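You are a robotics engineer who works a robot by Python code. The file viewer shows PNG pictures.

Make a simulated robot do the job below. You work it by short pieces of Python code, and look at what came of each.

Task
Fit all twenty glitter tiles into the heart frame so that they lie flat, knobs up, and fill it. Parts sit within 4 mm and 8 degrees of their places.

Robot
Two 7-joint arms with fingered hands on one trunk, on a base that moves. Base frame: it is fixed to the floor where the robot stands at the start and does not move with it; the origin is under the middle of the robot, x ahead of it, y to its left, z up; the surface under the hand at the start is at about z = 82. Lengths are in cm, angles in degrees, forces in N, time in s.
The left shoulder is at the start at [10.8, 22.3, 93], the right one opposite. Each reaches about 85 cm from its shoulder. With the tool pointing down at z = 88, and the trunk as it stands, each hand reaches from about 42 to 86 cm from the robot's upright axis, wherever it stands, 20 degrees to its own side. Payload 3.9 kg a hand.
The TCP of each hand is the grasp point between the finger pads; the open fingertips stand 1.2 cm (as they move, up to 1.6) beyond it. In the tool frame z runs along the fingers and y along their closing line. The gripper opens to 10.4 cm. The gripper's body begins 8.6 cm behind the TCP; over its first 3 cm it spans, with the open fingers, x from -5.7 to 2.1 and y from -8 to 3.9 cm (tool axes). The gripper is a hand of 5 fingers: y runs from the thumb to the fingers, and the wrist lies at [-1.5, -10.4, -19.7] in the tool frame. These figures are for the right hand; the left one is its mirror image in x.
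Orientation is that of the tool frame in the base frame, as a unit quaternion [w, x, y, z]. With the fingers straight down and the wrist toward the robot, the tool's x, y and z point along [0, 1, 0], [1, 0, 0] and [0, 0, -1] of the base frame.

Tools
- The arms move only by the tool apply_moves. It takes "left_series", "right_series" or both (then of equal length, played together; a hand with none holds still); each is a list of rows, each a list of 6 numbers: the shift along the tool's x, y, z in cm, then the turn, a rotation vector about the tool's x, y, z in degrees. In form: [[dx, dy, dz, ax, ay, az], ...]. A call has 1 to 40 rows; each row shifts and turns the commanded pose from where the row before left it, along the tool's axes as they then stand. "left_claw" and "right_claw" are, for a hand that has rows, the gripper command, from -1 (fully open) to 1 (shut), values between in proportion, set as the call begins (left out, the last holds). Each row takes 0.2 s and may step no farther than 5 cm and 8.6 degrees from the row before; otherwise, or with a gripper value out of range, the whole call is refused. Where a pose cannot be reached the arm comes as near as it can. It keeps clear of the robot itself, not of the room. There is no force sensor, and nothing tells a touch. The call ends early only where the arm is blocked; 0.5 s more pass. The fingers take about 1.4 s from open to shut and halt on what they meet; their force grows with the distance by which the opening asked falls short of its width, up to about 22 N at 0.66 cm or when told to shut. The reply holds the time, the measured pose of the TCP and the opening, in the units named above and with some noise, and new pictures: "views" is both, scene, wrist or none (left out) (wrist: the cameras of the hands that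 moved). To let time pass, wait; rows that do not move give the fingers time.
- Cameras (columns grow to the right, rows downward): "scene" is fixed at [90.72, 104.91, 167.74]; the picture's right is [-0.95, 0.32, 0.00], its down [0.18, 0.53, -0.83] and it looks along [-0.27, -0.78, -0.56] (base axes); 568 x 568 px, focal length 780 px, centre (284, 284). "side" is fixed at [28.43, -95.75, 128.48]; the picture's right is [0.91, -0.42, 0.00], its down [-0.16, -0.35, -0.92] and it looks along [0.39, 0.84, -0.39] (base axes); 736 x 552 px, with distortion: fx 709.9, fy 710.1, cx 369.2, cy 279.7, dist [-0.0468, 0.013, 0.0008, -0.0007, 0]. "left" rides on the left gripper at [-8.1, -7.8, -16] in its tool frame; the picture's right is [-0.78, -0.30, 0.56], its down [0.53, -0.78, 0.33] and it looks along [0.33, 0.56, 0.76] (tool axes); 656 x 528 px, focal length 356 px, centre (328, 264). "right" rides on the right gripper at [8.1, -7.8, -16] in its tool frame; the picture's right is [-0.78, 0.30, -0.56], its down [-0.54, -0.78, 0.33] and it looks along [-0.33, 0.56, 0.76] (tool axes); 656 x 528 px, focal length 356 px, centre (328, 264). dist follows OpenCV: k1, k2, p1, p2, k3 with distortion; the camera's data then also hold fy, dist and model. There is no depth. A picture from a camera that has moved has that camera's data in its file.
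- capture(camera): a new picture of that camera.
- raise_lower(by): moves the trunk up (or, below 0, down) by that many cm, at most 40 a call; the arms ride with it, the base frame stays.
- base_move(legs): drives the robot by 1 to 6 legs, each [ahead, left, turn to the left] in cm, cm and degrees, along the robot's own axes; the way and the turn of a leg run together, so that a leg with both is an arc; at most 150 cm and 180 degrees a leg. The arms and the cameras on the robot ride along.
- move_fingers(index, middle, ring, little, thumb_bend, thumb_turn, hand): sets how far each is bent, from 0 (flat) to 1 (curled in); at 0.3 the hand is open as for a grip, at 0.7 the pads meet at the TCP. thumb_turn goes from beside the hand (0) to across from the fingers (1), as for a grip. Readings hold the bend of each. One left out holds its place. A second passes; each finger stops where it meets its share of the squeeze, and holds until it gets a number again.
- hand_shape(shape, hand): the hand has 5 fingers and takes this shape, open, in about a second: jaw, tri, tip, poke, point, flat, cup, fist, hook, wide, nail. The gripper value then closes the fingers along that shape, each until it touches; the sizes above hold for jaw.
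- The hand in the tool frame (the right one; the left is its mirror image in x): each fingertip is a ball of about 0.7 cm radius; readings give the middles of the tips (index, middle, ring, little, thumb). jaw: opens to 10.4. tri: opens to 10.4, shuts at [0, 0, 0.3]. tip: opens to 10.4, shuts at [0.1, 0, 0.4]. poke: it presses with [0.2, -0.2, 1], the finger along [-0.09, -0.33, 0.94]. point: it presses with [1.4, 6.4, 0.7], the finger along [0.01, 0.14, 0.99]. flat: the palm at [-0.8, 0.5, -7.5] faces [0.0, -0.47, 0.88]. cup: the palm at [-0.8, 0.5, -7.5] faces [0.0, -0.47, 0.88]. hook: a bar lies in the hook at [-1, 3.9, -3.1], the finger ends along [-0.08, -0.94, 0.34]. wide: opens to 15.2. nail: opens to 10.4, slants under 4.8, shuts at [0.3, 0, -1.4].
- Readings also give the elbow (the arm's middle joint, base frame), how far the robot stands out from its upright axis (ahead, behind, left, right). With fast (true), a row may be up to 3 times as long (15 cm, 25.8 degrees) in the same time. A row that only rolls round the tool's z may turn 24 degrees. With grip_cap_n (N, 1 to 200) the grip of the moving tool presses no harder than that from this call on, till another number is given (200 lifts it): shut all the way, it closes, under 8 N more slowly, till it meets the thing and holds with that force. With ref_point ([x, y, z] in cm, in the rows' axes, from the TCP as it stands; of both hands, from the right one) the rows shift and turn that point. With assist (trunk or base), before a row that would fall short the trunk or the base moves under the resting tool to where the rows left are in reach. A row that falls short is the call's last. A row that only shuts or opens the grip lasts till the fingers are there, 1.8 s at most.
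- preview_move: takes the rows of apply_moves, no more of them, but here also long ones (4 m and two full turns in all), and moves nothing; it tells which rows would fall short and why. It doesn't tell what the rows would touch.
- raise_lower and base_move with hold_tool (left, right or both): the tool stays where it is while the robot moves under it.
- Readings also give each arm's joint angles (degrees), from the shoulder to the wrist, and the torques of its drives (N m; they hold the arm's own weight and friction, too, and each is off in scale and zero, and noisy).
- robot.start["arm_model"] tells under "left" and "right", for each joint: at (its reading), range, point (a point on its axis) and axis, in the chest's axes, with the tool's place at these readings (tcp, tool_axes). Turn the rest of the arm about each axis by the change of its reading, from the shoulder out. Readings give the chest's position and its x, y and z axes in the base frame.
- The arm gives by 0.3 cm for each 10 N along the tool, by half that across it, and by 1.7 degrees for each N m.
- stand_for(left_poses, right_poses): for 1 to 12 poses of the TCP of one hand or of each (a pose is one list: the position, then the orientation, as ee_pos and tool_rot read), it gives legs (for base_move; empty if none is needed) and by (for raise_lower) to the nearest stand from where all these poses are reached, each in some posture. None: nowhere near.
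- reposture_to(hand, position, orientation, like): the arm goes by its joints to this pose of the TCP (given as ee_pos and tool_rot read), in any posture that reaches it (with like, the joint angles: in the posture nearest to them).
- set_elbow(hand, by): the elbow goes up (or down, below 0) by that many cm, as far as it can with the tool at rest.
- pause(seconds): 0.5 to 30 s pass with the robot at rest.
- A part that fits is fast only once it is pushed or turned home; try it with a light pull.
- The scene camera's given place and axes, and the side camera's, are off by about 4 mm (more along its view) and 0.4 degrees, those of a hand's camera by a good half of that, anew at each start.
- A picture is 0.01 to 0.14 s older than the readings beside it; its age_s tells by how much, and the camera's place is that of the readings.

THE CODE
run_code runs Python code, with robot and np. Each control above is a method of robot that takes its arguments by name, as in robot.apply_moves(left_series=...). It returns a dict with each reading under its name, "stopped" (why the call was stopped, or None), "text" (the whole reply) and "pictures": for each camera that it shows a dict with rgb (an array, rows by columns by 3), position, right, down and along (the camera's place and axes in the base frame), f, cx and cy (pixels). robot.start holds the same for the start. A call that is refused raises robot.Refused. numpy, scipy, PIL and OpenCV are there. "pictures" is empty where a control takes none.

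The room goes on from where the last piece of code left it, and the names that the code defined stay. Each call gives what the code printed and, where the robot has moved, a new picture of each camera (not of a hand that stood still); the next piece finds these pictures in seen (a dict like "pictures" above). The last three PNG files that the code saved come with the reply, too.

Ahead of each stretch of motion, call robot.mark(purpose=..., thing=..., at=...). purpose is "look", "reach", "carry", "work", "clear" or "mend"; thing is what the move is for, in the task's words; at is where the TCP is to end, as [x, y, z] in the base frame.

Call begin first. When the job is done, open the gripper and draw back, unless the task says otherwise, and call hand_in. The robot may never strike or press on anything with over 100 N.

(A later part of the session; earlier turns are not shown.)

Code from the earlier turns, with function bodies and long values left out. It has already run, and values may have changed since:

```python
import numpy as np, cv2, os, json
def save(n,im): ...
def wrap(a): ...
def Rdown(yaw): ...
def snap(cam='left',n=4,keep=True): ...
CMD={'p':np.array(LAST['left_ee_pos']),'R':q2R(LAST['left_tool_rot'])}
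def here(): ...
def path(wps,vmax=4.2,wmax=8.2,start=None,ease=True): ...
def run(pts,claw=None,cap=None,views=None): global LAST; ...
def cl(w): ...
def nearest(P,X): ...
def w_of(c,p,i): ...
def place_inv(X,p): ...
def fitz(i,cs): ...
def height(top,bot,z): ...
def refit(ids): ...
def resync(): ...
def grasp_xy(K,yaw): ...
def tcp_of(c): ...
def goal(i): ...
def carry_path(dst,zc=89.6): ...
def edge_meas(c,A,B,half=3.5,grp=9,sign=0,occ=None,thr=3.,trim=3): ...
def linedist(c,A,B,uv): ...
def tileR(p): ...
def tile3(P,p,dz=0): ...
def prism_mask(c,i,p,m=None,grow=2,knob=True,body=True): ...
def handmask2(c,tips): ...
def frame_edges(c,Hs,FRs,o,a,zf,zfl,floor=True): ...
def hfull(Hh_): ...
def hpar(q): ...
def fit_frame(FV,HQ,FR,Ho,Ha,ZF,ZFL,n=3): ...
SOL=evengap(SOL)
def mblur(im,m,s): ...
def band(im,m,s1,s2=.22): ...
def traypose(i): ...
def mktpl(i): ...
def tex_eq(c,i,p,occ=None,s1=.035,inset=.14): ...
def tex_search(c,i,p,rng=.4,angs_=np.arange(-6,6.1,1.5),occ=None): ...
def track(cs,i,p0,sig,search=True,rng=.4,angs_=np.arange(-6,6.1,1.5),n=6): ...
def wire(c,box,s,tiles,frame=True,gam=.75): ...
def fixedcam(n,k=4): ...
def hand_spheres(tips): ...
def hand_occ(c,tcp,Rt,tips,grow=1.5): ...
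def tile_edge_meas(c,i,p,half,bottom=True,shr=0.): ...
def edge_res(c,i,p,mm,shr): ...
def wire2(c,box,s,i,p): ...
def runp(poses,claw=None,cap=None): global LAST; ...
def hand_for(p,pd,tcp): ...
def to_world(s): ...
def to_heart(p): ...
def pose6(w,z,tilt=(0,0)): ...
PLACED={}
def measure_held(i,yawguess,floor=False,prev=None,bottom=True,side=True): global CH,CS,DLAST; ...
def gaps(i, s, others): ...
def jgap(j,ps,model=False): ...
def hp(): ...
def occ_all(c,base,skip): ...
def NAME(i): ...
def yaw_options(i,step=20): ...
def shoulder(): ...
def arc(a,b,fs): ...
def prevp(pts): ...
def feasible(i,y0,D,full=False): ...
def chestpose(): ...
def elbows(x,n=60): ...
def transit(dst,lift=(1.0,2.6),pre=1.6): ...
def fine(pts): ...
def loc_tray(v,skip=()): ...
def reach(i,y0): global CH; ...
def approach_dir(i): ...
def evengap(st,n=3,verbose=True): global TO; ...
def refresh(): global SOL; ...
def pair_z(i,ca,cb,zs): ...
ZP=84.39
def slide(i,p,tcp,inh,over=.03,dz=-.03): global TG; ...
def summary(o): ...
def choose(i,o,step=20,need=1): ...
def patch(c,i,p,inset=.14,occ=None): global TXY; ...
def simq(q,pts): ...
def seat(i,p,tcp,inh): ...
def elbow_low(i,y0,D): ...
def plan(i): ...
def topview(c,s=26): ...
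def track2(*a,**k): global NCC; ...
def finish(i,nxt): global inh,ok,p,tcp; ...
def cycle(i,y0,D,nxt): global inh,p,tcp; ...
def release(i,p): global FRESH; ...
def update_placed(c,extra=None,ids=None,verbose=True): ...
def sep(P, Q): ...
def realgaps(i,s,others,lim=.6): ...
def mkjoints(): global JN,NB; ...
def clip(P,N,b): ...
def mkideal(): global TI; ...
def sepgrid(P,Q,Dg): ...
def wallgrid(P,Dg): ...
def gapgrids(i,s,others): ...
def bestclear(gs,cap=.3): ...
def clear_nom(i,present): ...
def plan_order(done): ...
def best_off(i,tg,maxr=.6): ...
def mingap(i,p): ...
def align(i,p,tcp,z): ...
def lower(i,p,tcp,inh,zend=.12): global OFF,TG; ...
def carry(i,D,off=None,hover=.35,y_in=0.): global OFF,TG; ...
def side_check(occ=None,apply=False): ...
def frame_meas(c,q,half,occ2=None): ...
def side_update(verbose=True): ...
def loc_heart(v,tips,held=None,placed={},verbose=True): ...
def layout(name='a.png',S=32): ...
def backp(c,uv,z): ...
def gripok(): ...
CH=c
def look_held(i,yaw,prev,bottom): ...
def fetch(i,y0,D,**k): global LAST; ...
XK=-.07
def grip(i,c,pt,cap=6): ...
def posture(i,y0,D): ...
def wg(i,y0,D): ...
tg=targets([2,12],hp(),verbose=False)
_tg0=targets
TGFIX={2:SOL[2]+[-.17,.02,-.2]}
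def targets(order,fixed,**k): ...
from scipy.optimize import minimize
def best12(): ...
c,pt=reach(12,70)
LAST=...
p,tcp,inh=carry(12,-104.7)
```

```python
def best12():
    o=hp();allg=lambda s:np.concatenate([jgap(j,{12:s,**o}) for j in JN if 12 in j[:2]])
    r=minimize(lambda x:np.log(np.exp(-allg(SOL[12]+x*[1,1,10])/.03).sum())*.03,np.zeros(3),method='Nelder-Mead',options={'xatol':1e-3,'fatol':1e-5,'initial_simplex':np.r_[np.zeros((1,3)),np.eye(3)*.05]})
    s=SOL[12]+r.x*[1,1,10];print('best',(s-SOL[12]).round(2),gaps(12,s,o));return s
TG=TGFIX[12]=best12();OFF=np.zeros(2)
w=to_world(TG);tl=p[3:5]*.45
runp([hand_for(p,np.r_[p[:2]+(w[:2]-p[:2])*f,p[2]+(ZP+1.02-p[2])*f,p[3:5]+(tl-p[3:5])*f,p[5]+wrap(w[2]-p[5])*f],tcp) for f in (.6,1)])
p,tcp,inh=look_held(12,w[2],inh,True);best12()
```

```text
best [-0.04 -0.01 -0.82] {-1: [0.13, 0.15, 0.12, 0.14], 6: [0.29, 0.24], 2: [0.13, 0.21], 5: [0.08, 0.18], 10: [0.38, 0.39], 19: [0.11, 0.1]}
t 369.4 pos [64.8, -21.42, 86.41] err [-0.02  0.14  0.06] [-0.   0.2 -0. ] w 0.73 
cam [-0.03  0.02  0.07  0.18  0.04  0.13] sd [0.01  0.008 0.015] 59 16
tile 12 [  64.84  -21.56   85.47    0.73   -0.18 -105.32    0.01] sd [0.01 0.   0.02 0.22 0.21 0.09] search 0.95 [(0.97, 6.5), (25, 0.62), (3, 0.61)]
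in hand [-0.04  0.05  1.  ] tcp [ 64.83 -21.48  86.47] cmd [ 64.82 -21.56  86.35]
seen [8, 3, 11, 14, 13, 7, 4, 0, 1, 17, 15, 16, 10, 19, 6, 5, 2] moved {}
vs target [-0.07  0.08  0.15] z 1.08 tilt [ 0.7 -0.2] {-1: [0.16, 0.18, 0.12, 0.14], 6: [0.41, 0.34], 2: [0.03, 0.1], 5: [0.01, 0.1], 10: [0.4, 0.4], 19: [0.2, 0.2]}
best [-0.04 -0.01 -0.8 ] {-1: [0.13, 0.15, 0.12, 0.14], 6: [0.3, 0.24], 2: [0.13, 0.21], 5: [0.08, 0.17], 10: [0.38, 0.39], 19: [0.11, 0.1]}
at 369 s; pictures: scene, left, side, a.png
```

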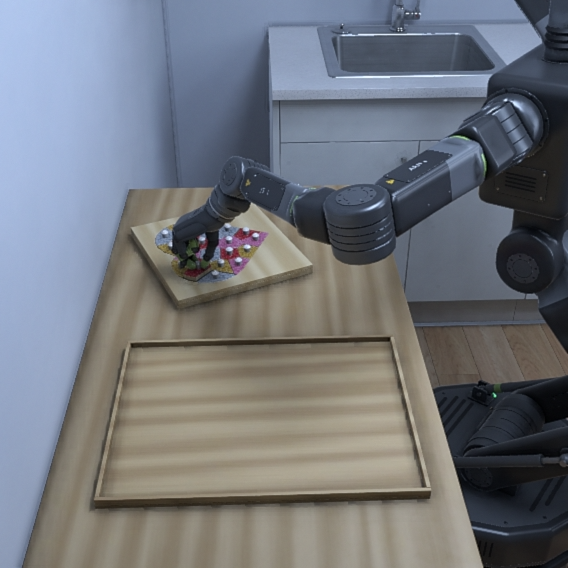

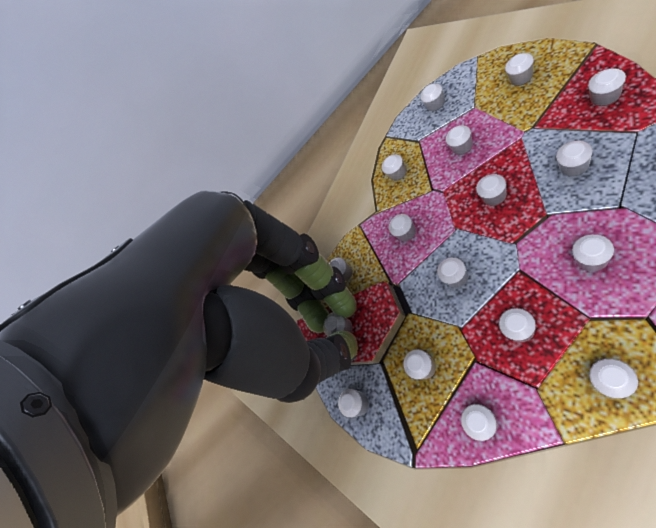

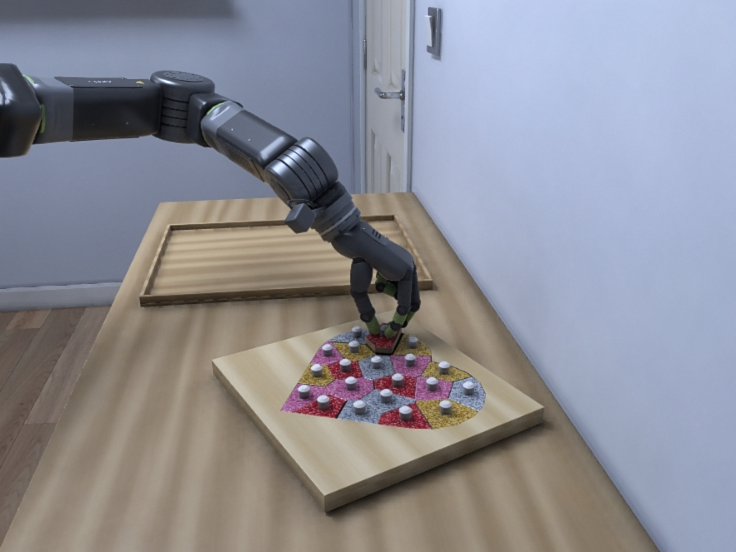

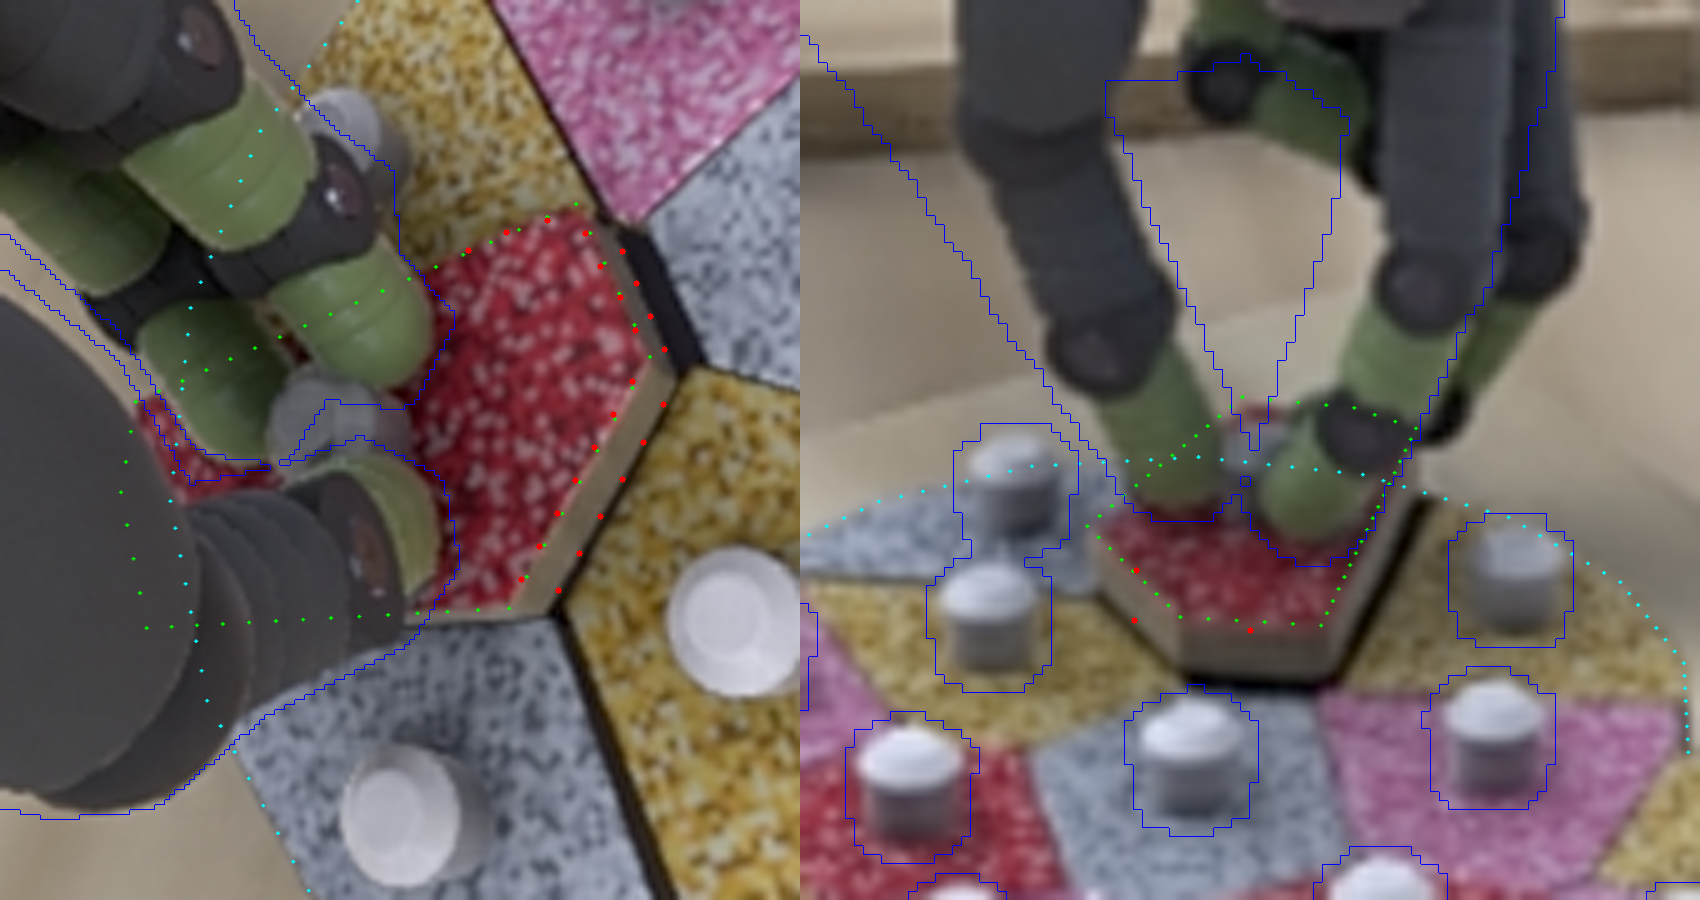

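```python
TG=TGFIX[12]=best12();w=to_world(TG+[.01,-.01,0]);tl=p[3:5]*.5
runp([hand_for(p,pose6(w,ZP+z,tl),tcp) for z in (1.0,.9,.75,.5)])
p,tcp,inh=look_held(12,w[2],inh,False)
```

```text
best [-0.04 -0.01 -0.8 ] {-1: [0.13, 0.15, 0.12, 0.14], 6: [0.3, 0.24], 2: [0.13, 0.21], 5: [0.08, 0.17], 10: [0.38, 0.39], 19: [0.11, 0.1]}
t 370.6 pos [64.85, -21.4, 85.91] err [-0.07  0.24  0.14] [-0.   0.5  0.1] w 0.73 
cam [-0.07 -0.18  0.19  0.06 -0.01  0.18] sd [0.01  0.008 0.014] 56 16
tile 12 [  64.93  -21.62   84.82   -0.65    0.72 -106.11    0.03] sd [0.01 0.   0.02 0.22 0.2  0.1 ] search 0.93 [(0.97, 6.5), (14, 0.69), (2, 0.75)]
in hand [-0.05  0.05  1.01] tcp [ 64.93 -21.52  85.83] cmd [ 64.92 -21.64  85.77]
seen [3, 11, 14, 13, 7, 4, 0, 1, 17, 15, 16, 10, 19, 6, 5, 2] moved {}
vs target [ 0.01  0.01 -0.65] z 0.43 tilt [-0.6  0.7] {-1: [0.12, 0.14, 0.09, 0.14], 6: [0.25, 0.27], 2: [0.12, 0.24], 5: [0.08, 0.19], 10: [0.38, 0.4], 19: [0.14, 0.13]}
at 371 s; pictures: scene, left, side, a.png
```

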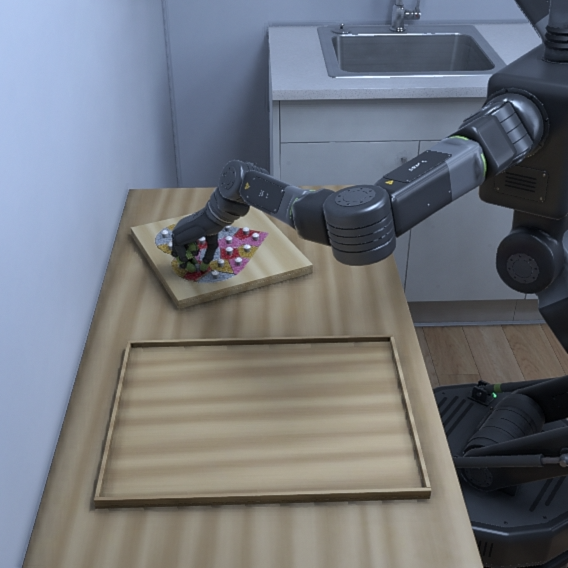

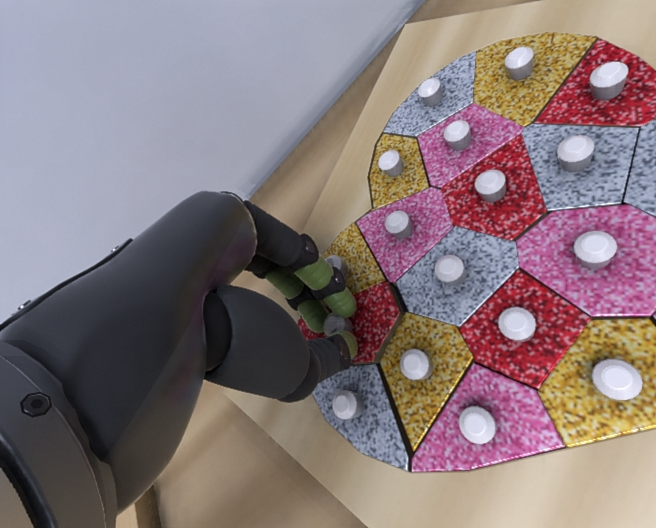

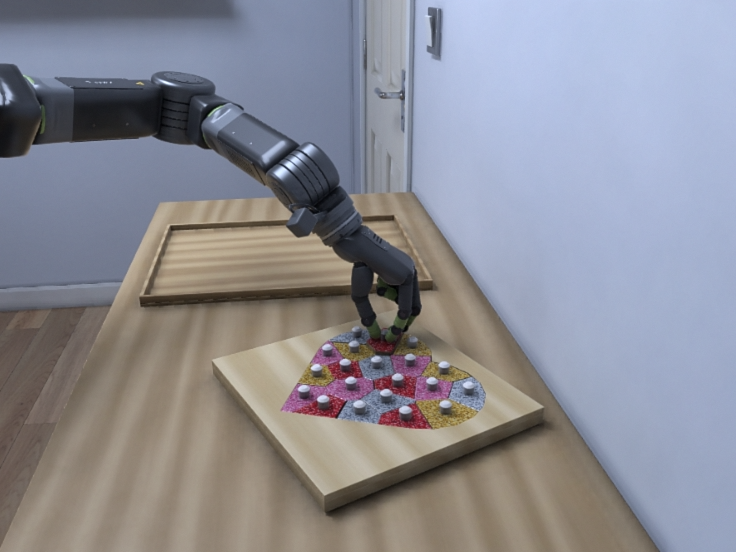

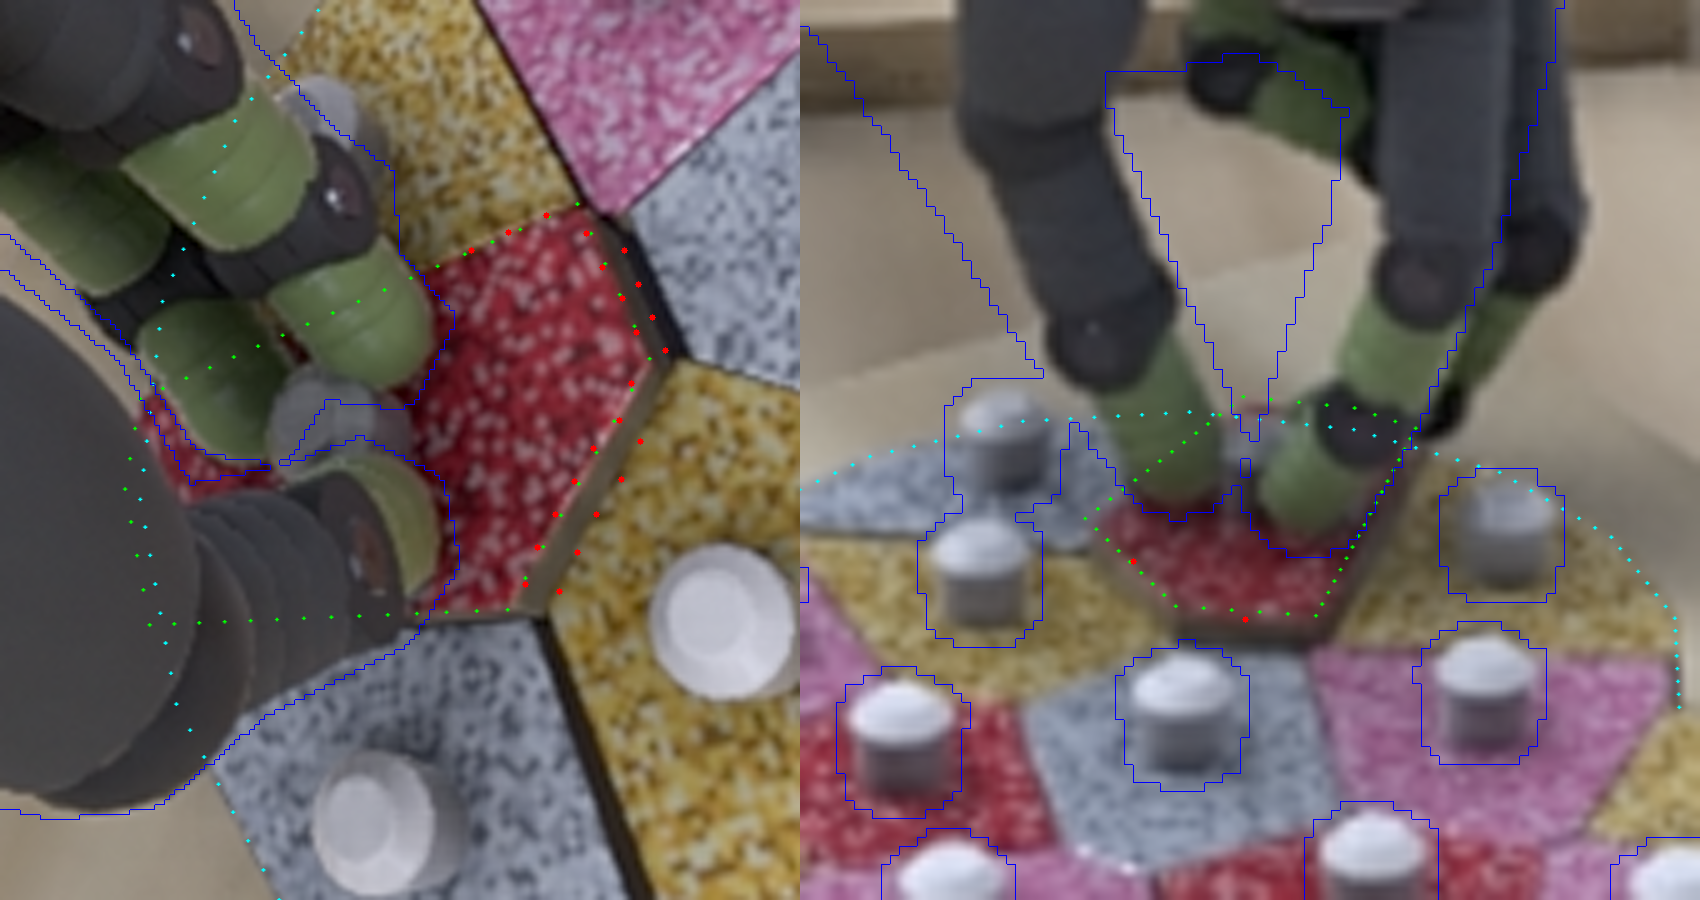

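```python
TG=TGFIX[12]=SOL[12]+[-.01,0,-.5];w=to_world(TG);tl=p[3:5]*.3
runp([hand_for(p,pose6(w,ZP+z,tl),tcp) for z in (.2,-.03)])
p,tcp,inh=look_held(12,w[2],inh,False)
assert abs(p[2]-ZP)<.13 and np.abs(p[3:5]).max()<2.2
release(12,p)
print({j:(wrap(to_heart(q)-SOL[j]).round(2).tolist(),round(float(np.linalg.norm((to_heart(q)-SOL[j])[:2])),2)) for j,q in PLACED.items()})
save('a.png',topview(CH,36))
```

```text
t 371.4 pos [64.77, -21.52, 85.5] err [-0.16  0.12  0.19] [-0.1  0.3  0.2] w 0.73 
cam [ 0.09 -0.03  0.1   0.08  0.03  0.1 ] sd [0.009 0.007 0.014] 52 16
tile 12 [  64.95  -21.73   84.46    0.17    0.08 -104.82   -0.01] sd [0.01 0.   0.02 0.22 0.2  0.09] search 0.95 [(0.97, 6.5), (15, 0.71), (1, 0.27)]
in hand [-0.05  0.05  1.01] tcp [ 64.94 -21.65  85.46] cmd [ 64.93 -21.64  85.31]
seen [3, 11, 14, 13, 7, 4, 0, 1, 17, 15, 16, 10, 19, 6, 5, 2] moved {}
vs target [-0.02 -0.11  0.33] z 0.07 tilt [0.2 0.1] {-1: [0.17, 0.17, 0.2, 0.2], 6: [0.23, 0.11], 2: [0.25, 0.28], 5: [0.14, 0.19], 10: [0.31, 0.3], 19: [-0.02, -0.02]}
t 373.0 pos [64.76, -21.47, 85.51] err [-0.17  0.17  0.2 ] [-0.2  0.3  0.2] w 2.34 
cam [ 0.09 -0.01  0.1   0.07  0.02  0.1 ] sd [0.01  0.007 0.014] 49 16
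free fit [  64.93  -21.65   84.44    0.31    0.06 -104.83] [0.01 0.   0.02 0.17 0.17 0.07] [(0.97, 9.9)]
seen [3, 11, 14, 13, 7, 4, 0, 1, 17, 15, 16, 10, 19, 6, 5, 2, 12] moved {12: ([0.02, 0.09, -0.06], (0.96, 9.9))}
vs goal [-0.01 -0.03 -0.23] {-1: [0.12, 0.12, 0.12, 0.13], 6: [0.28, 0.16], 2: [0.18, 0.21], 5: [0.15, 0.2], 10: [0.39, 0.38], 19: [0.03, 0.03]}
{18: ([-0.14, -0.08, 0.13], 0.16), 9: ([-0.19, 0.01, -0.01], 0.19), 8: ([-0.08, -0.14, -0.21], 0.16), 3: ([-0.12, -0.06, -0.13], 0.14), 11: ([-0.09, -0.04, -0.59], 0.1), 14: ([-0.05, -0.11, 0.1], 0.12), 13: ([-0.21, -0.11, -1.88], 0.24), 7: ([-0.1, -0.18, 0.12], 0.2), 4: ([-0.15, -0.15, 0.03], 0.21), 0: ([-0.16, -0.06, -0.91], 0.17), 1: ([-0.08, -0.16, -0.87], 0.18), 17: ([-0.1, 0.07, -0.98], 0.12), 15: ([-0.11, -0.03, 0.65], 0.11), 16: ([-0.2, -0.08, -0.93], 0.21), 10: ([-0.26, -0.18, -0.57], 0.32), 19: ([-0.21, -0.08, -0.54], 0.22), 6: ([0.02, -0.15, -1.29], 0.16), 5: ([-0.11, -0.23, 0.73], 0.26), 2: ([-0.08, 0.04, 0.18], 0.09), 12: ([-0.01, -0.03, -0.23], 0.03)}
at 373 s; pictures: scene, left, side, a.png
```

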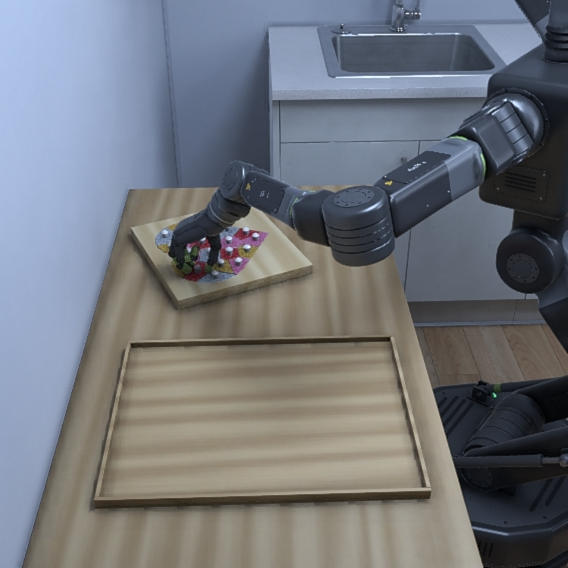

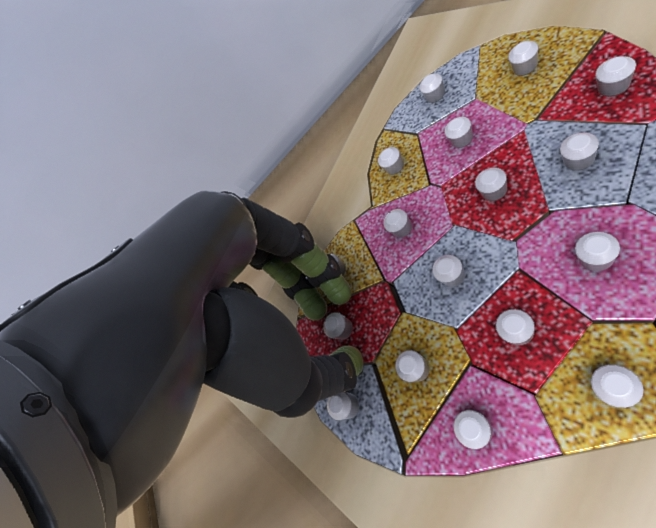

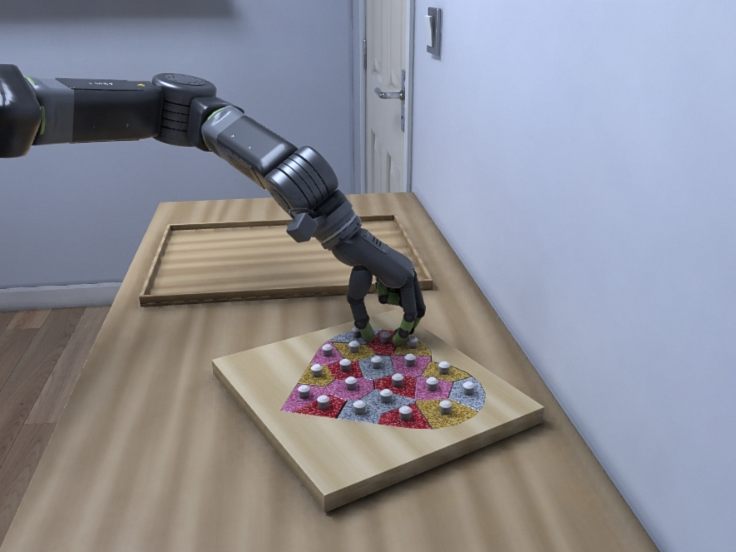

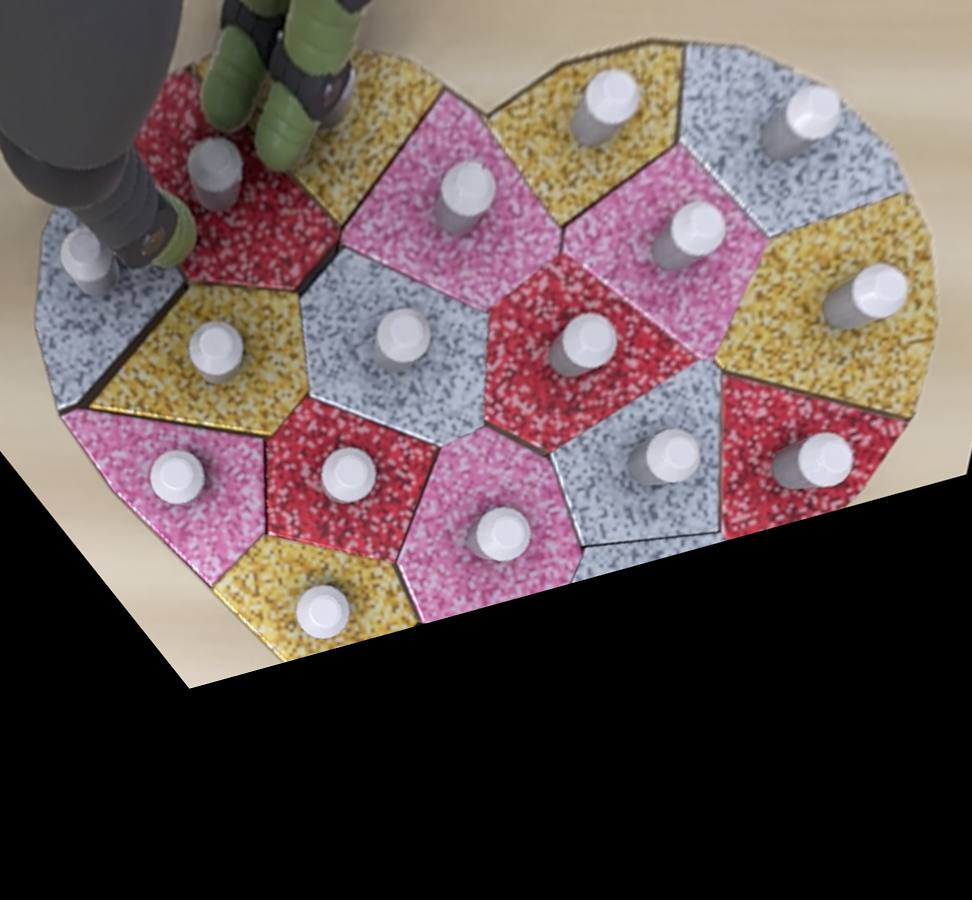

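```python
i=10;y=-48.;q=PLACED[10];tcp,Rt=tcp_of(CH);bias=CMD['p']-tcp
e=np.r_[q[:2]-Rdown(y)[:2,:2]@[XK,.2],ZP+1.18,y];e[:3]+=bias;a=here()
robot.mark(purpose='reach',thing=NAME(10),at=[*map(float,e[:3])])
m=lambda f,h:a+(e-a)*f+[0,0,h,0]
pts=[m(0,.9),m(0,2.1),m(.25,2.8),m(.6,2.9),m(.9,2.7),m(1,2.2),m(1,1.7)]
run(fine(pts))
v=snap(n=3);c=loc_heart(v,LAST['left_fingertips'],None,PLACED);CH=c;tcp,Rt=tcp_of(c);update_placed(c);q=PLACED[10]
print(((q[:3]-tcp)@Rt).round(2),wrap(to_heart(q)-SOL[10]).round(2),gaps(10,to_heart(q),hp()))
print({j:(wrap(to_heart(q)-SOL[j]).round(2).tolist(),round(float(np.linalg.norm((to_heart(q)-SOL[j])[:2])),2)) for j,q in PLACED.items()})
```

```text
t 374.9 pos [61.02, -26.72, 87.19] err [-0.03  0.22  0.09] [0.2 0.3 0.5] w 2.26 elb [48.66, 11.45, 109.24] q [58, 76, -61, 103, 57, -57, 42] 
cam [ 0.15 -0.02  0.15  0.09 -0.03  0.13] sd [0.009 0.008 0.013] 66 18
seen [18, 9, 8, 3, 11, 14, 13, 7, 4, 1, 17, 15, 16, 10, 19, 5, 2, 12] moved {}
[-0.08  0.17  2.76] [-0.26 -0.18 -0.59] {1: [0.08, 0.06], 5: [0.01, 0.07], 19: [0.1, 0.1], 12: [0.39, 0.38], 16: [0.07, 0.09], 13: [0.02, 0.05]}
{18: ([-0.13, -0.07, 0.04], 0.14), 9: ([-0.18, 0.0, 0.17], 0.18), 8: ([-0.08, -0.12, -0.24], 0.14), 3: ([-0.13, -0.05, -0.15], 0.14), 11: ([-0.1, -0.04, -0.62], 0.1), 14: ([-0.06, -0.1, 0.11], 0.12), 13: ([-0.21, -0.1, -1.9], 0.23), 7: ([-0.11, -0.17, 0.1], 0.2), 4: ([-0.16, -0.14, 0.03], 0.21), 0: ([-0.16, -0.06, -0.91], 0.17), 1: ([-0.09, -0.15, -0.87], 0.18), 17: ([-0.1, 0.07, -1.07], 0.12), 15: ([-0.11, -0.03, 0.65], 0.11), 16: ([-0.2, -0.08, -0.94], 0.22), 10: ([-0.26, -0.18, -0.59], 0.32), 19: ([-0.22, -0.07, -0.65], 0.23), 6: ([0.02, -0.15, -1.29], 0.16), 5: ([-0.12, -0.23, 0.71], 0.26), 2: ([-0.09, 0.03, 0.22], 0.09), 12: ([-0.01, -0.02, -0.13], 0.03)}
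at 375 s; pictures: scene, left, side
```

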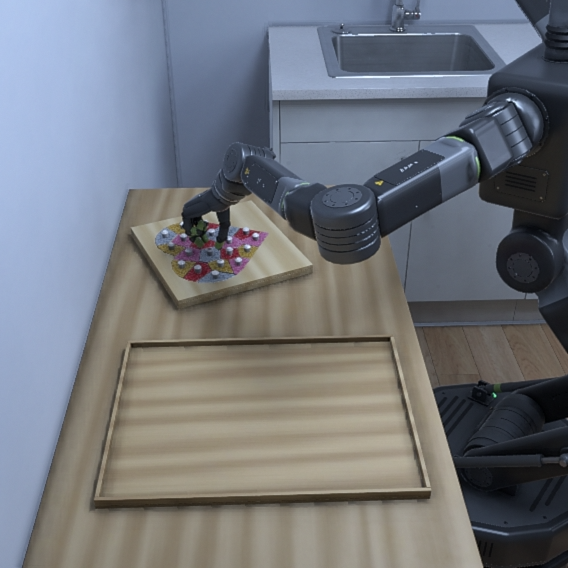

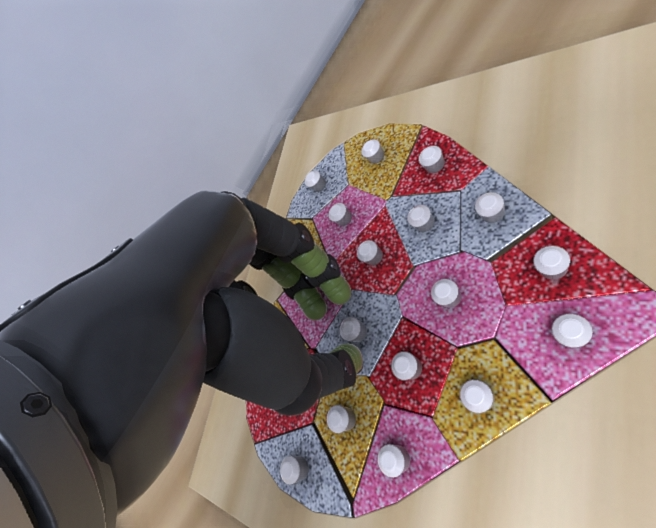

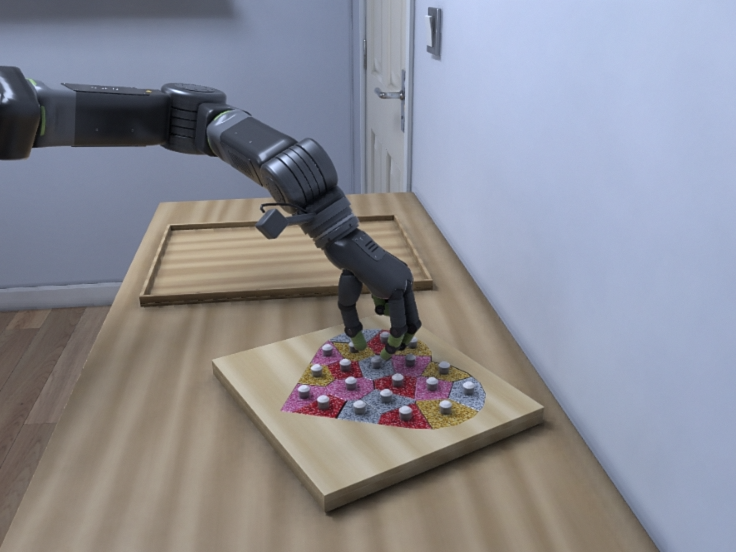

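```python
k=(q[:3]-tcp)@Rt;e=here();e[:3]+=Rt@(k-[-.05,.12,1.2])
run([e+[0,0,.8,0],e+[0,0,.25,0],e]);run([e],claw=cl(.35),cap=6)
TG=TGFIX[10]=SOL[10]+[-.08,-.03,-.5]
def look10(prev=None):
    global CH
    v=snap(n=3);oth={j:q for j,q in PLACED.items() if j!=10};c=loc_heart(v,LAST['left_fingertips'],(10,PLACED[10][5]),oth);CH=c;tcp,Rt=tcp_of(c)
    pj,sd,inf,sc=track([c],10,PLACED[10],[.3,.3,.05,1,1,2],True,.4,np.arange(-3,3.1,1.5));print('tile10',wrap(to_heart(pj)-SOL[10]).round(2),(pj[2]-ZP).round(2),pj[3:5].round(1),inf,((pj[:3]-tcp)@Rt).round(2));return pj,tcp
p,tcp=look10()
robot.mark(purpose='work',thing=NAME(10),at=[*map(float,to_world(TG)[:2]),85.6])
w=to_world(TG);runp([hand_for(p,np.r_[p[:2]+(w[:2]-p[:2])*f,p[2],p[3:5],p[5]+wrap(w[2]-p[5])*f],tcp) for f in (.5,1)])
p,tcp=look10()
```

```text
t 375.8 pos [60.95, -26.84, 85.65] err [-0.1   0.15  0.11] [0.2 0.3 0.5] w 2.26 elb [48.78, 11.19, 109.16] q [56, 75, -62, 102, 55, -55, 43] 
t 377.4 pos [60.97, -26.79, 85.69] err [-0.08  0.2   0.15] [0.2 0.3 0.5] w 0.56 elb [48.78, 11.19, 109.16] q [56, 75, -62, 102, 55, -55, 43] 
cam [ 0.01 -0.06  0.03  0.05 -0.04  0.16] sd [0.009 0.008 0.013] 57 16
tile10 [-0.27 -0.05  0.25] 0.04 [-0.1 -1.8] [(0.94, 4.8)] [-0.01  0.03  1.13]
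t 378.1 pos [61.19, -26.8, 85.71] err [-0.05  0.15  0.17] [0.2 0.2 0.5] w 0.55 
cam [ 0.07 -0.09 -0.05  0.07 -0.03  0.13] sd [0.009 0.008 0.013] 57 16
tile10 [-0.14 -0.06 -0.09] 0.05 [-0.1 -1.7] [(0.94, 4.8)] [-0.02  0.    1.13]
at 378 s; pictures: scene, left, side
```

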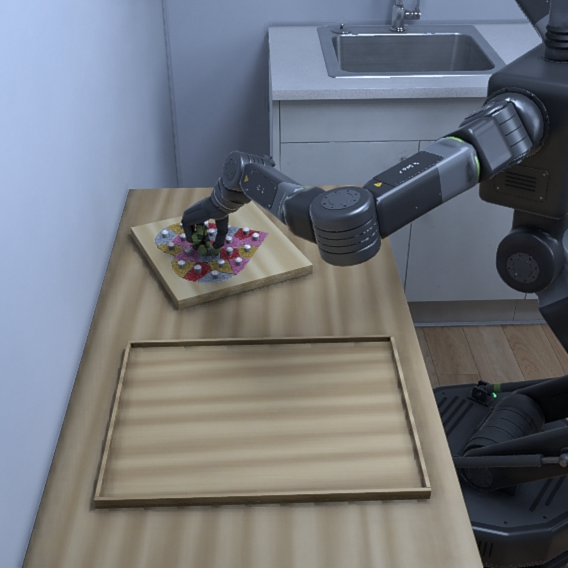

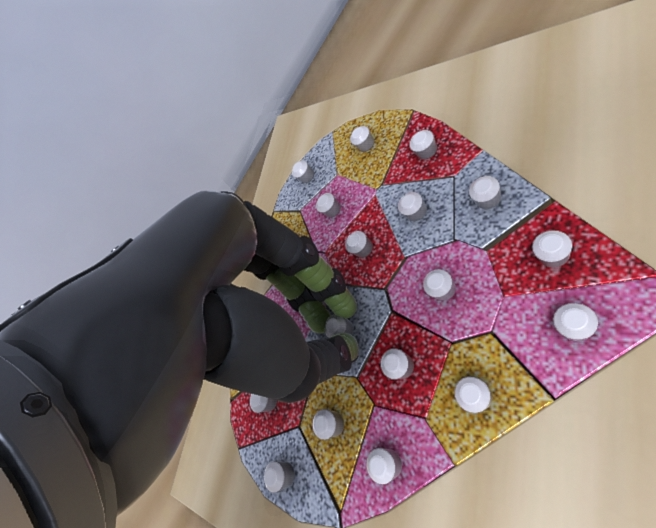

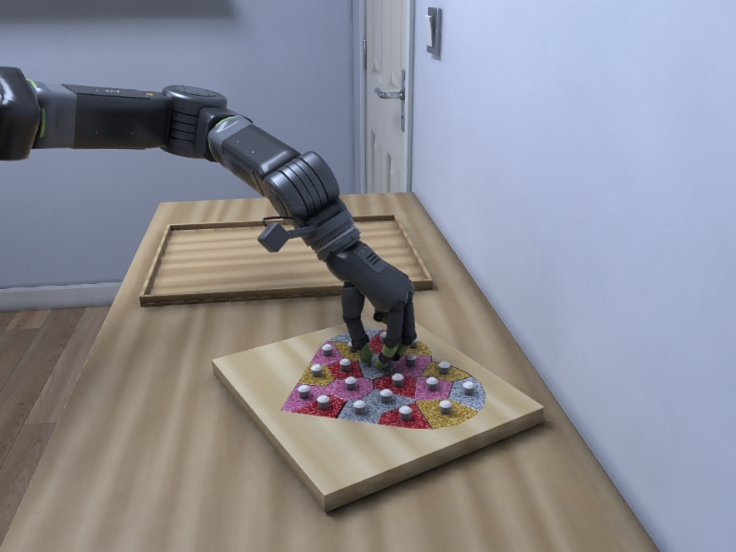

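```python
release(10,p)
update_placed(CH)
print({j:(wrap(to_heart(q)-SOL[j]).round(2).tolist(),round(float(np.linalg.norm((to_heart(q)-SOL[j])[:2])),2)) for j,q in PLACED.items()})
```

```text
t 379.8 pos [61.18, -26.82, 85.73] err [-0.06  0.13  0.19] [0.2 0.2 0.3] w 2.05 
cam [ 0.08 -0.1  -0.06  0.07 -0.02  0.12] sd [0.009 0.008 0.013] 56 16
free fit [  61.16  -26.97   84.38    0.25   -0.16 -132.88] [0.02 0.   0.04 0.31 0.3  0.14] [(0.93, 7.5)]
seen [18, 9, 8, 3, 11, 14, 13, 7, 4, 1, 17, 15, 16, 10, 19, 5, 2, 12] moved {16: ([0.01, 0.03, 0.91], (0.98, 9.7)), 10: ([-0.08, -0.02, -1.56], (0.93, 7.4)), 19: ([0.02, -0.02, 0.49], (0.94, 2.4)), 5: ([-0.02, 0.13, -0.35], (0.97, 8.2))}
vs goal [-0.22 -0.08 -1.65] {1: [0.16, 0.2], 5: [0.03, 0.13], 19: [0.18, 0.06], 12: [0.3, 0.25], 16: [0.13, 0.02], 13: [0.11, 0.11]}
seen [18, 9, 8, 3, 11, 14, 13, 7, 4, 1, 17, 15, 16, 10, 19, 5, 2, 12] moved {}
{18: ([-0.12, -0.08, 0.04], 0.14), 9: ([-0.18, 0.0, 0.18], 0.18), 8: ([-0.08, -0.12, -0.22], 0.14), 3: ([-0.13, -0.05, -0.15], 0.14), 11: ([-0.1, -0.04, -0.62], 0.11), 14: ([-0.06, -0.1, 0.11], 0.12), 13: ([-0.22, -0.1, -1.63], 0.24), 7: ([-0.11, -0.17, 0.09], 0.2), 4: ([-0.16, -0.14, 0.01], 0.21), 0: ([-0.16, -0.06, -0.91], 0.17), 1: ([-0.09, -0.15, -0.89], 0.18), 17: ([-0.1, 0.06, -1.06], 0.12), 15: ([-0.11, -0.04, 0.63], 0.12), 16: ([-0.19, -0.04, -0.04], 0.19), 10: ([-0.22, -0.08, -1.65], 0.23), 19: ([-0.2, -0.09, -0.15], 0.22), 6: ([0.02, -0.15, -1.29], 0.16), 5: ([-0.14, -0.1, 0.36], 0.17), 2: ([-0.09, 0.02, 0.23], 0.09), 12: ([-0.02, -0.03, -0.16], 0.04)}
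at 380 s; pictures: scene, left, side
```

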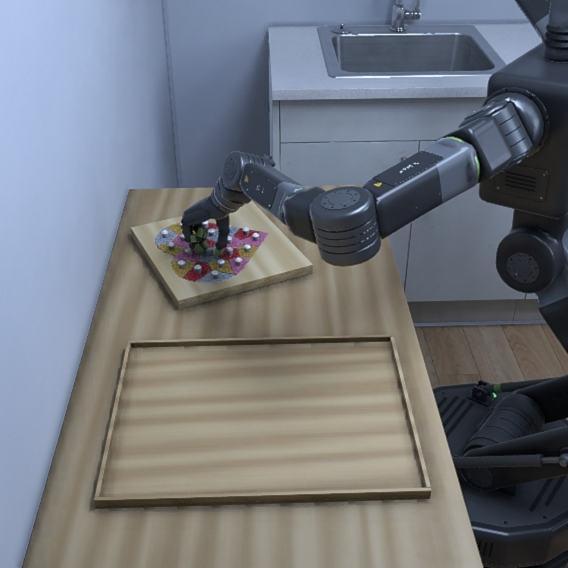

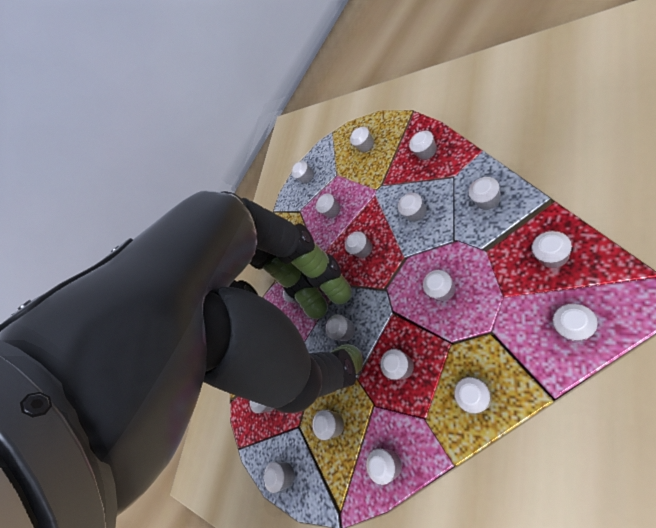

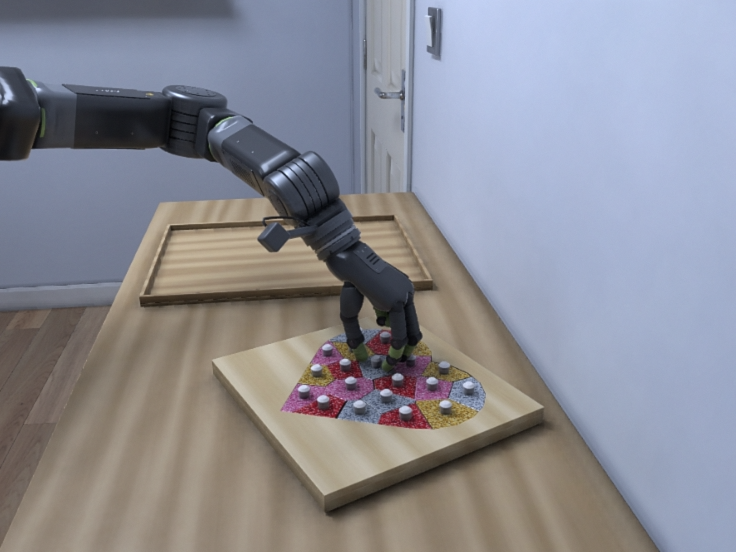

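```python
a=here();e=np.array([56.,-10.,101.,-40.]);b=a+[0,0,4.5,0]
pts=path([b+[-1,3,5,1],e],start=b,vmax=4.2)
print(prevp([a,b]+pts)['text'][:120])
robot.mark(purpose='clear',thing='heart frame',at=[*map(float,e[:3])])
run([a+[0,0,.9,0],a+[0,0,2.4,0],b])
run(fine(pts),claw=-1)
s_,out=side_check()
```

```text
every row is in reach
left fingertips at the last pose, as now bent (base frame): [[56.7, -11.7, 100.7], [57.9, -10.4, 1
t 380.9 pos [61.1, -26.85, 90.11] err [-0.14  0.1   0.07] [0.2 0.2 0.3] w 2.05 elb [48.9, 11.58, 110.02] q [60, 76, -59, 104, 60, -60, 39] 
t 383.3 pos [55.89, -9.77, 101.2] err [-0.11  0.23  0.2 ] [0.1 0.  0.2] w 9.81 elb [37.95, 26.3, 120.14] q [69, 113, -60, 127, 80, -61, 39] 
frame shift [-0.005  0.011 -0.013] 85 0.1
18 stored [-0.12 -0.08  0.04] knob [-0.19 -0.06] texture ([-0.15, -0.13, 0.13], 0.68)
9 stored [-0.18  0.    0.18] knob [-0.24 -0.04] texture ([-0.2, -0.04, 0.01], 0.76)
8 stored [-0.08 -0.12 -0.22] knob [-0.11 -0.13] texture ([-0.09, -0.19, -0.61], 0.75)
3 stored [-0.13 -0.05 -0.15] knob [-0.16 -0.15] texture ([-0.12, -0.12, -0.28], 0.75)
11 stored [-0.1  -0.04 -0.62] knob [-0.08 -0.05] texture ([-0.1, -0.1, -0.63], 0.7)
14 stored [-0.06 -0.1   0.11] knob [-0.07 -0.19] texture ([-0.04, -0.19, 0.04], 0.74)
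13 stored [-0.22 -0.1  -1.63] knob [-0.21 -0.11] texture ([-0.23, -0.15, -1.59], 0.71)
7 stored [-0.11 -0.17  0.09] knob [-0.13 -0.21] texture ([-0.08, -0.27, 0.15], 0.68)
4 stored [-0.16 -0.14  0.01] knob [-0.15 -0.16] texture ([-0.14, -0.22, -0.1], 0.66)
0 stored [-0.16 -0.06 -0.91] knob [-0.19 -0.11] texture ([-0.16, -0.16, -1.15], 0.6)
1 stored [-0.09 -0.15 -0.89] knob [-0.14 -0.22] texture ([-0.09, -0.23, -0.79], 0.66)
17 stored [-0.1   0.06 -1.06] knob [-0.17 -0.  ] texture ([-0.12, 0.01, -1.26], 0.63)
15 stored [-0.11 -0.04  0.63] knob [-0.15 -0.07] texture ([-0.11, -0.08, 0.45], 0.52)
16 stored [-0.19 -0.04 -0.04] knob [-0.21 -0.1 ] texture ([-0.2, -0.12, -0.14], 0.64)
10 stored [-0.22 -0.08 -1.65] knob [-0.23 -0.06] texture ([-0.22, -0.15, -1.68], 0.58)
19 stored [-0.2  -0.09 -0.15] knob [-0.19 -0.15] texture ([-0.19, -0.18, -0.14], 0.56)
6 stored [ 0.02 -0.15 -1.29] knob [-0.04 -0.2 ] texture ([0.01, -0.24, -1.16], 0.49)
5 stored [-0.14 -0.1   0.36] knob [-0.21 -0.16] texture ([-0.13, -0.17, 0.49], 0.54)
2 stored [-0.09  0.02  0.23] knob [-0.13 -0.01] texture ([-0.1, -0.08, 0.81], 0.5)
12 stored [-0.02 -0.03 -0.16] knob [-0.01 -0.07] texture ([-0.01, -0.1, -0.33], 0.52)
at 388 s; pictures: scene, left, side
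```

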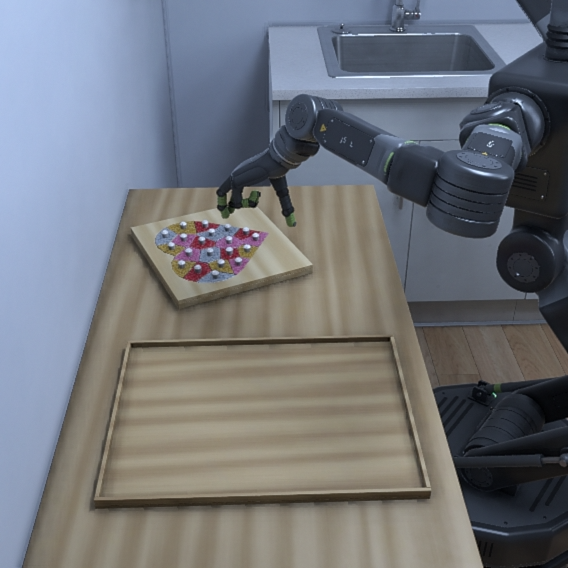

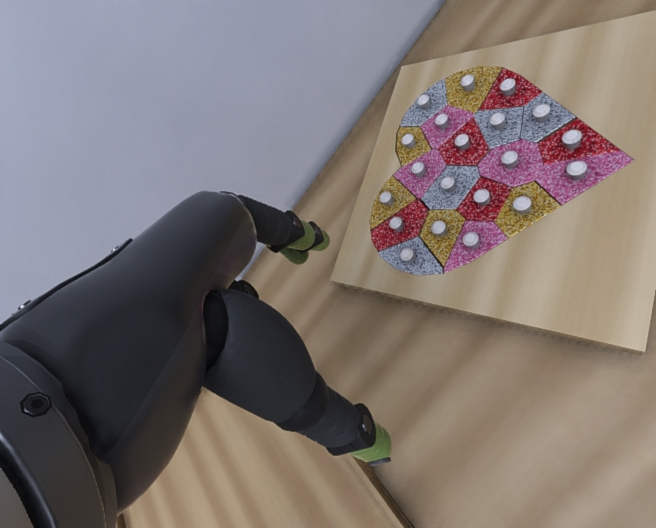

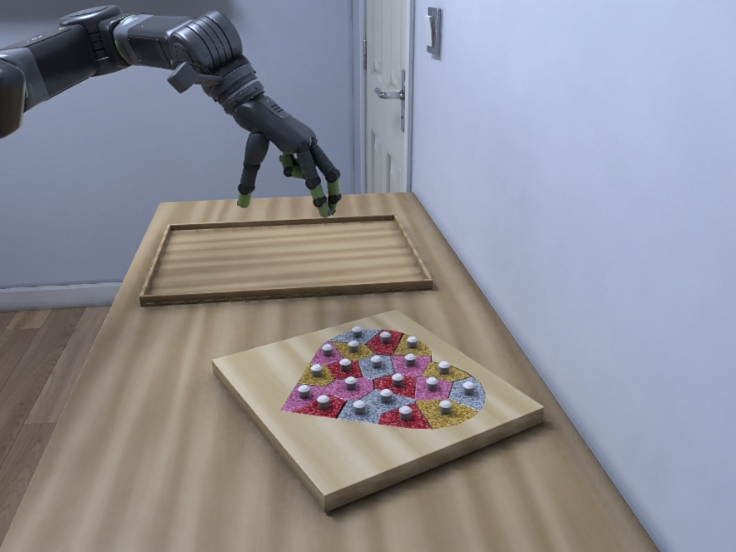

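```python
v=snap(n=5);c=loc_heart(v,LAST['left_fingertips'],None,PLACED);s_=fixedcam('side',8);z0=np.zeros(s_['rgb'].shape[:2],np.uint8)
for j,q in sorted(PLACED.items()):
    c1=dict(c);c1['occ']=occ_all(c,c['occ'],j);c2=dict(s_);c2['occ']=occ_all(s_,z0,j)
    pj,sd,inf,sc=track([c1,c2],j,q,[.2,.2,.2,3,3,2],False,n=6);e=wrap(to_heart(pj)-SOL[j])
    print(j,'off',round(float(np.linalg.norm(e[:2])),2),'yaw',e[2].round(1),'dz',(pj[2]-ZP).round(2),'tilt',pj[3:5].round(1),inf)
save('a.png',cv2.resize(np.clip(s_['rgb'][305:445,265:505],0,255).astype(np.uint8),None,fx=5,fy=5,interpolation=cv2.INTER_CUBIC))
save('b.png',topview(c,30))
```

```text
cam [ 0.07 -0.11  0.13  0.02 -0.09  0.04] sd [0.036 0.021 0.039] 52 14
0 off 0.16 yaw -0.9 dz -0.05 tilt [ 0.1 -0. ] [(0.82, 8.4), (0.58, 8.4)]
1 off 0.19 yaw -0.9 dz -0.04 tilt [-0. -0.] [(0.91, 12.4), (0.65, 9.8)]
2 off 0.07 yaw 0.4 dz -0.04 tilt [ 0.3 -0.5] [(0.94, 10.9), (0.5, 9.0)]
3 off 0.14 yaw -0.2 dz -0.04 tilt [0.1 0. ] [(0.9, 10.7), (0.73, 9.7)]
4 off 0.22 yaw 0.1 dz -0.04 tilt [-0.  0.] [(0.88, 11.3), (0.63, 10.3)]
5 off 0.16 yaw 0.4 dz -0.04 tilt [-0.  -0.1] [(0.94, 10.9), (0.53, 9.1)]
6 off 0.18 yaw -1.4 dz -0.05 tilt [-0.3 -0.1] [(0.87, 11.8), (0.47, 8.8)]
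7 off 0.22 yaw 0.0 dz -0.05 tilt [-0.3 -0.1] [(0.84, 13.4), (0.63, 11.4)]
8 off 0.16 yaw -0.3 dz -0.03 tilt [-0.   0.1] [(0.96, 8.8), (0.75, 7.6)]
9 off 0.18 yaw 0.2 dz -0.02 tilt [-0.1 -0. ] [(0.97, 9.2), (0.76, 8.2)]
10 off 0.22 yaw -1.6 dz -0.04 tilt [-0.1 -0.2] [(0.93, 13.6), (0.59, 11.2)]
11 off 0.1 yaw -0.6 dz -0.03 tilt [ 0.1 -0. ] [(0.94, 9.8), (0.7, 8.9)]
12 off 0.05 yaw -0.2 dz -0.03 tilt [-0.1 -0.1] [(0.88, 14.8), (0.51, 11.4)]
13 off 0.24 yaw -1.6 dz -0.03 tilt [ 0. -0.] [(0.97, 14.6), (0.7, 13.2)]
14 off 0.14 yaw 0.1 dz -0.04 tilt [-0.1  0. ] [(0.89, 18.7), (0.71, 17.5)]
15 off 0.11 yaw 0.5 dz -0.02 tilt [-0.6 -0.1] [(0.95, 8.7), (0.52, 5.5)]
16 off 0.18 yaw -0.1 dz -0.04 tilt [ 0.  -0.1] [(0.94, 9.0), (0.63, 6.6)]
17 off 0.11 yaw -1.2 dz -0.03 tilt [-0.4  0. ] [(0.96, 9.9), (0.63, 7.0)]
18 off 0.15 yaw 0.1 dz -0.03 tilt [0.1 0. ] [(0.97, 10.9), (0.68, 8.6)]
19 off 0.2 yaw -0.1 dz -0.05 tilt [-0.1  0.1] [(0.88, 13.2), (0.55, 11.7)]
at 397 s; pictures: a.png, b.png
```

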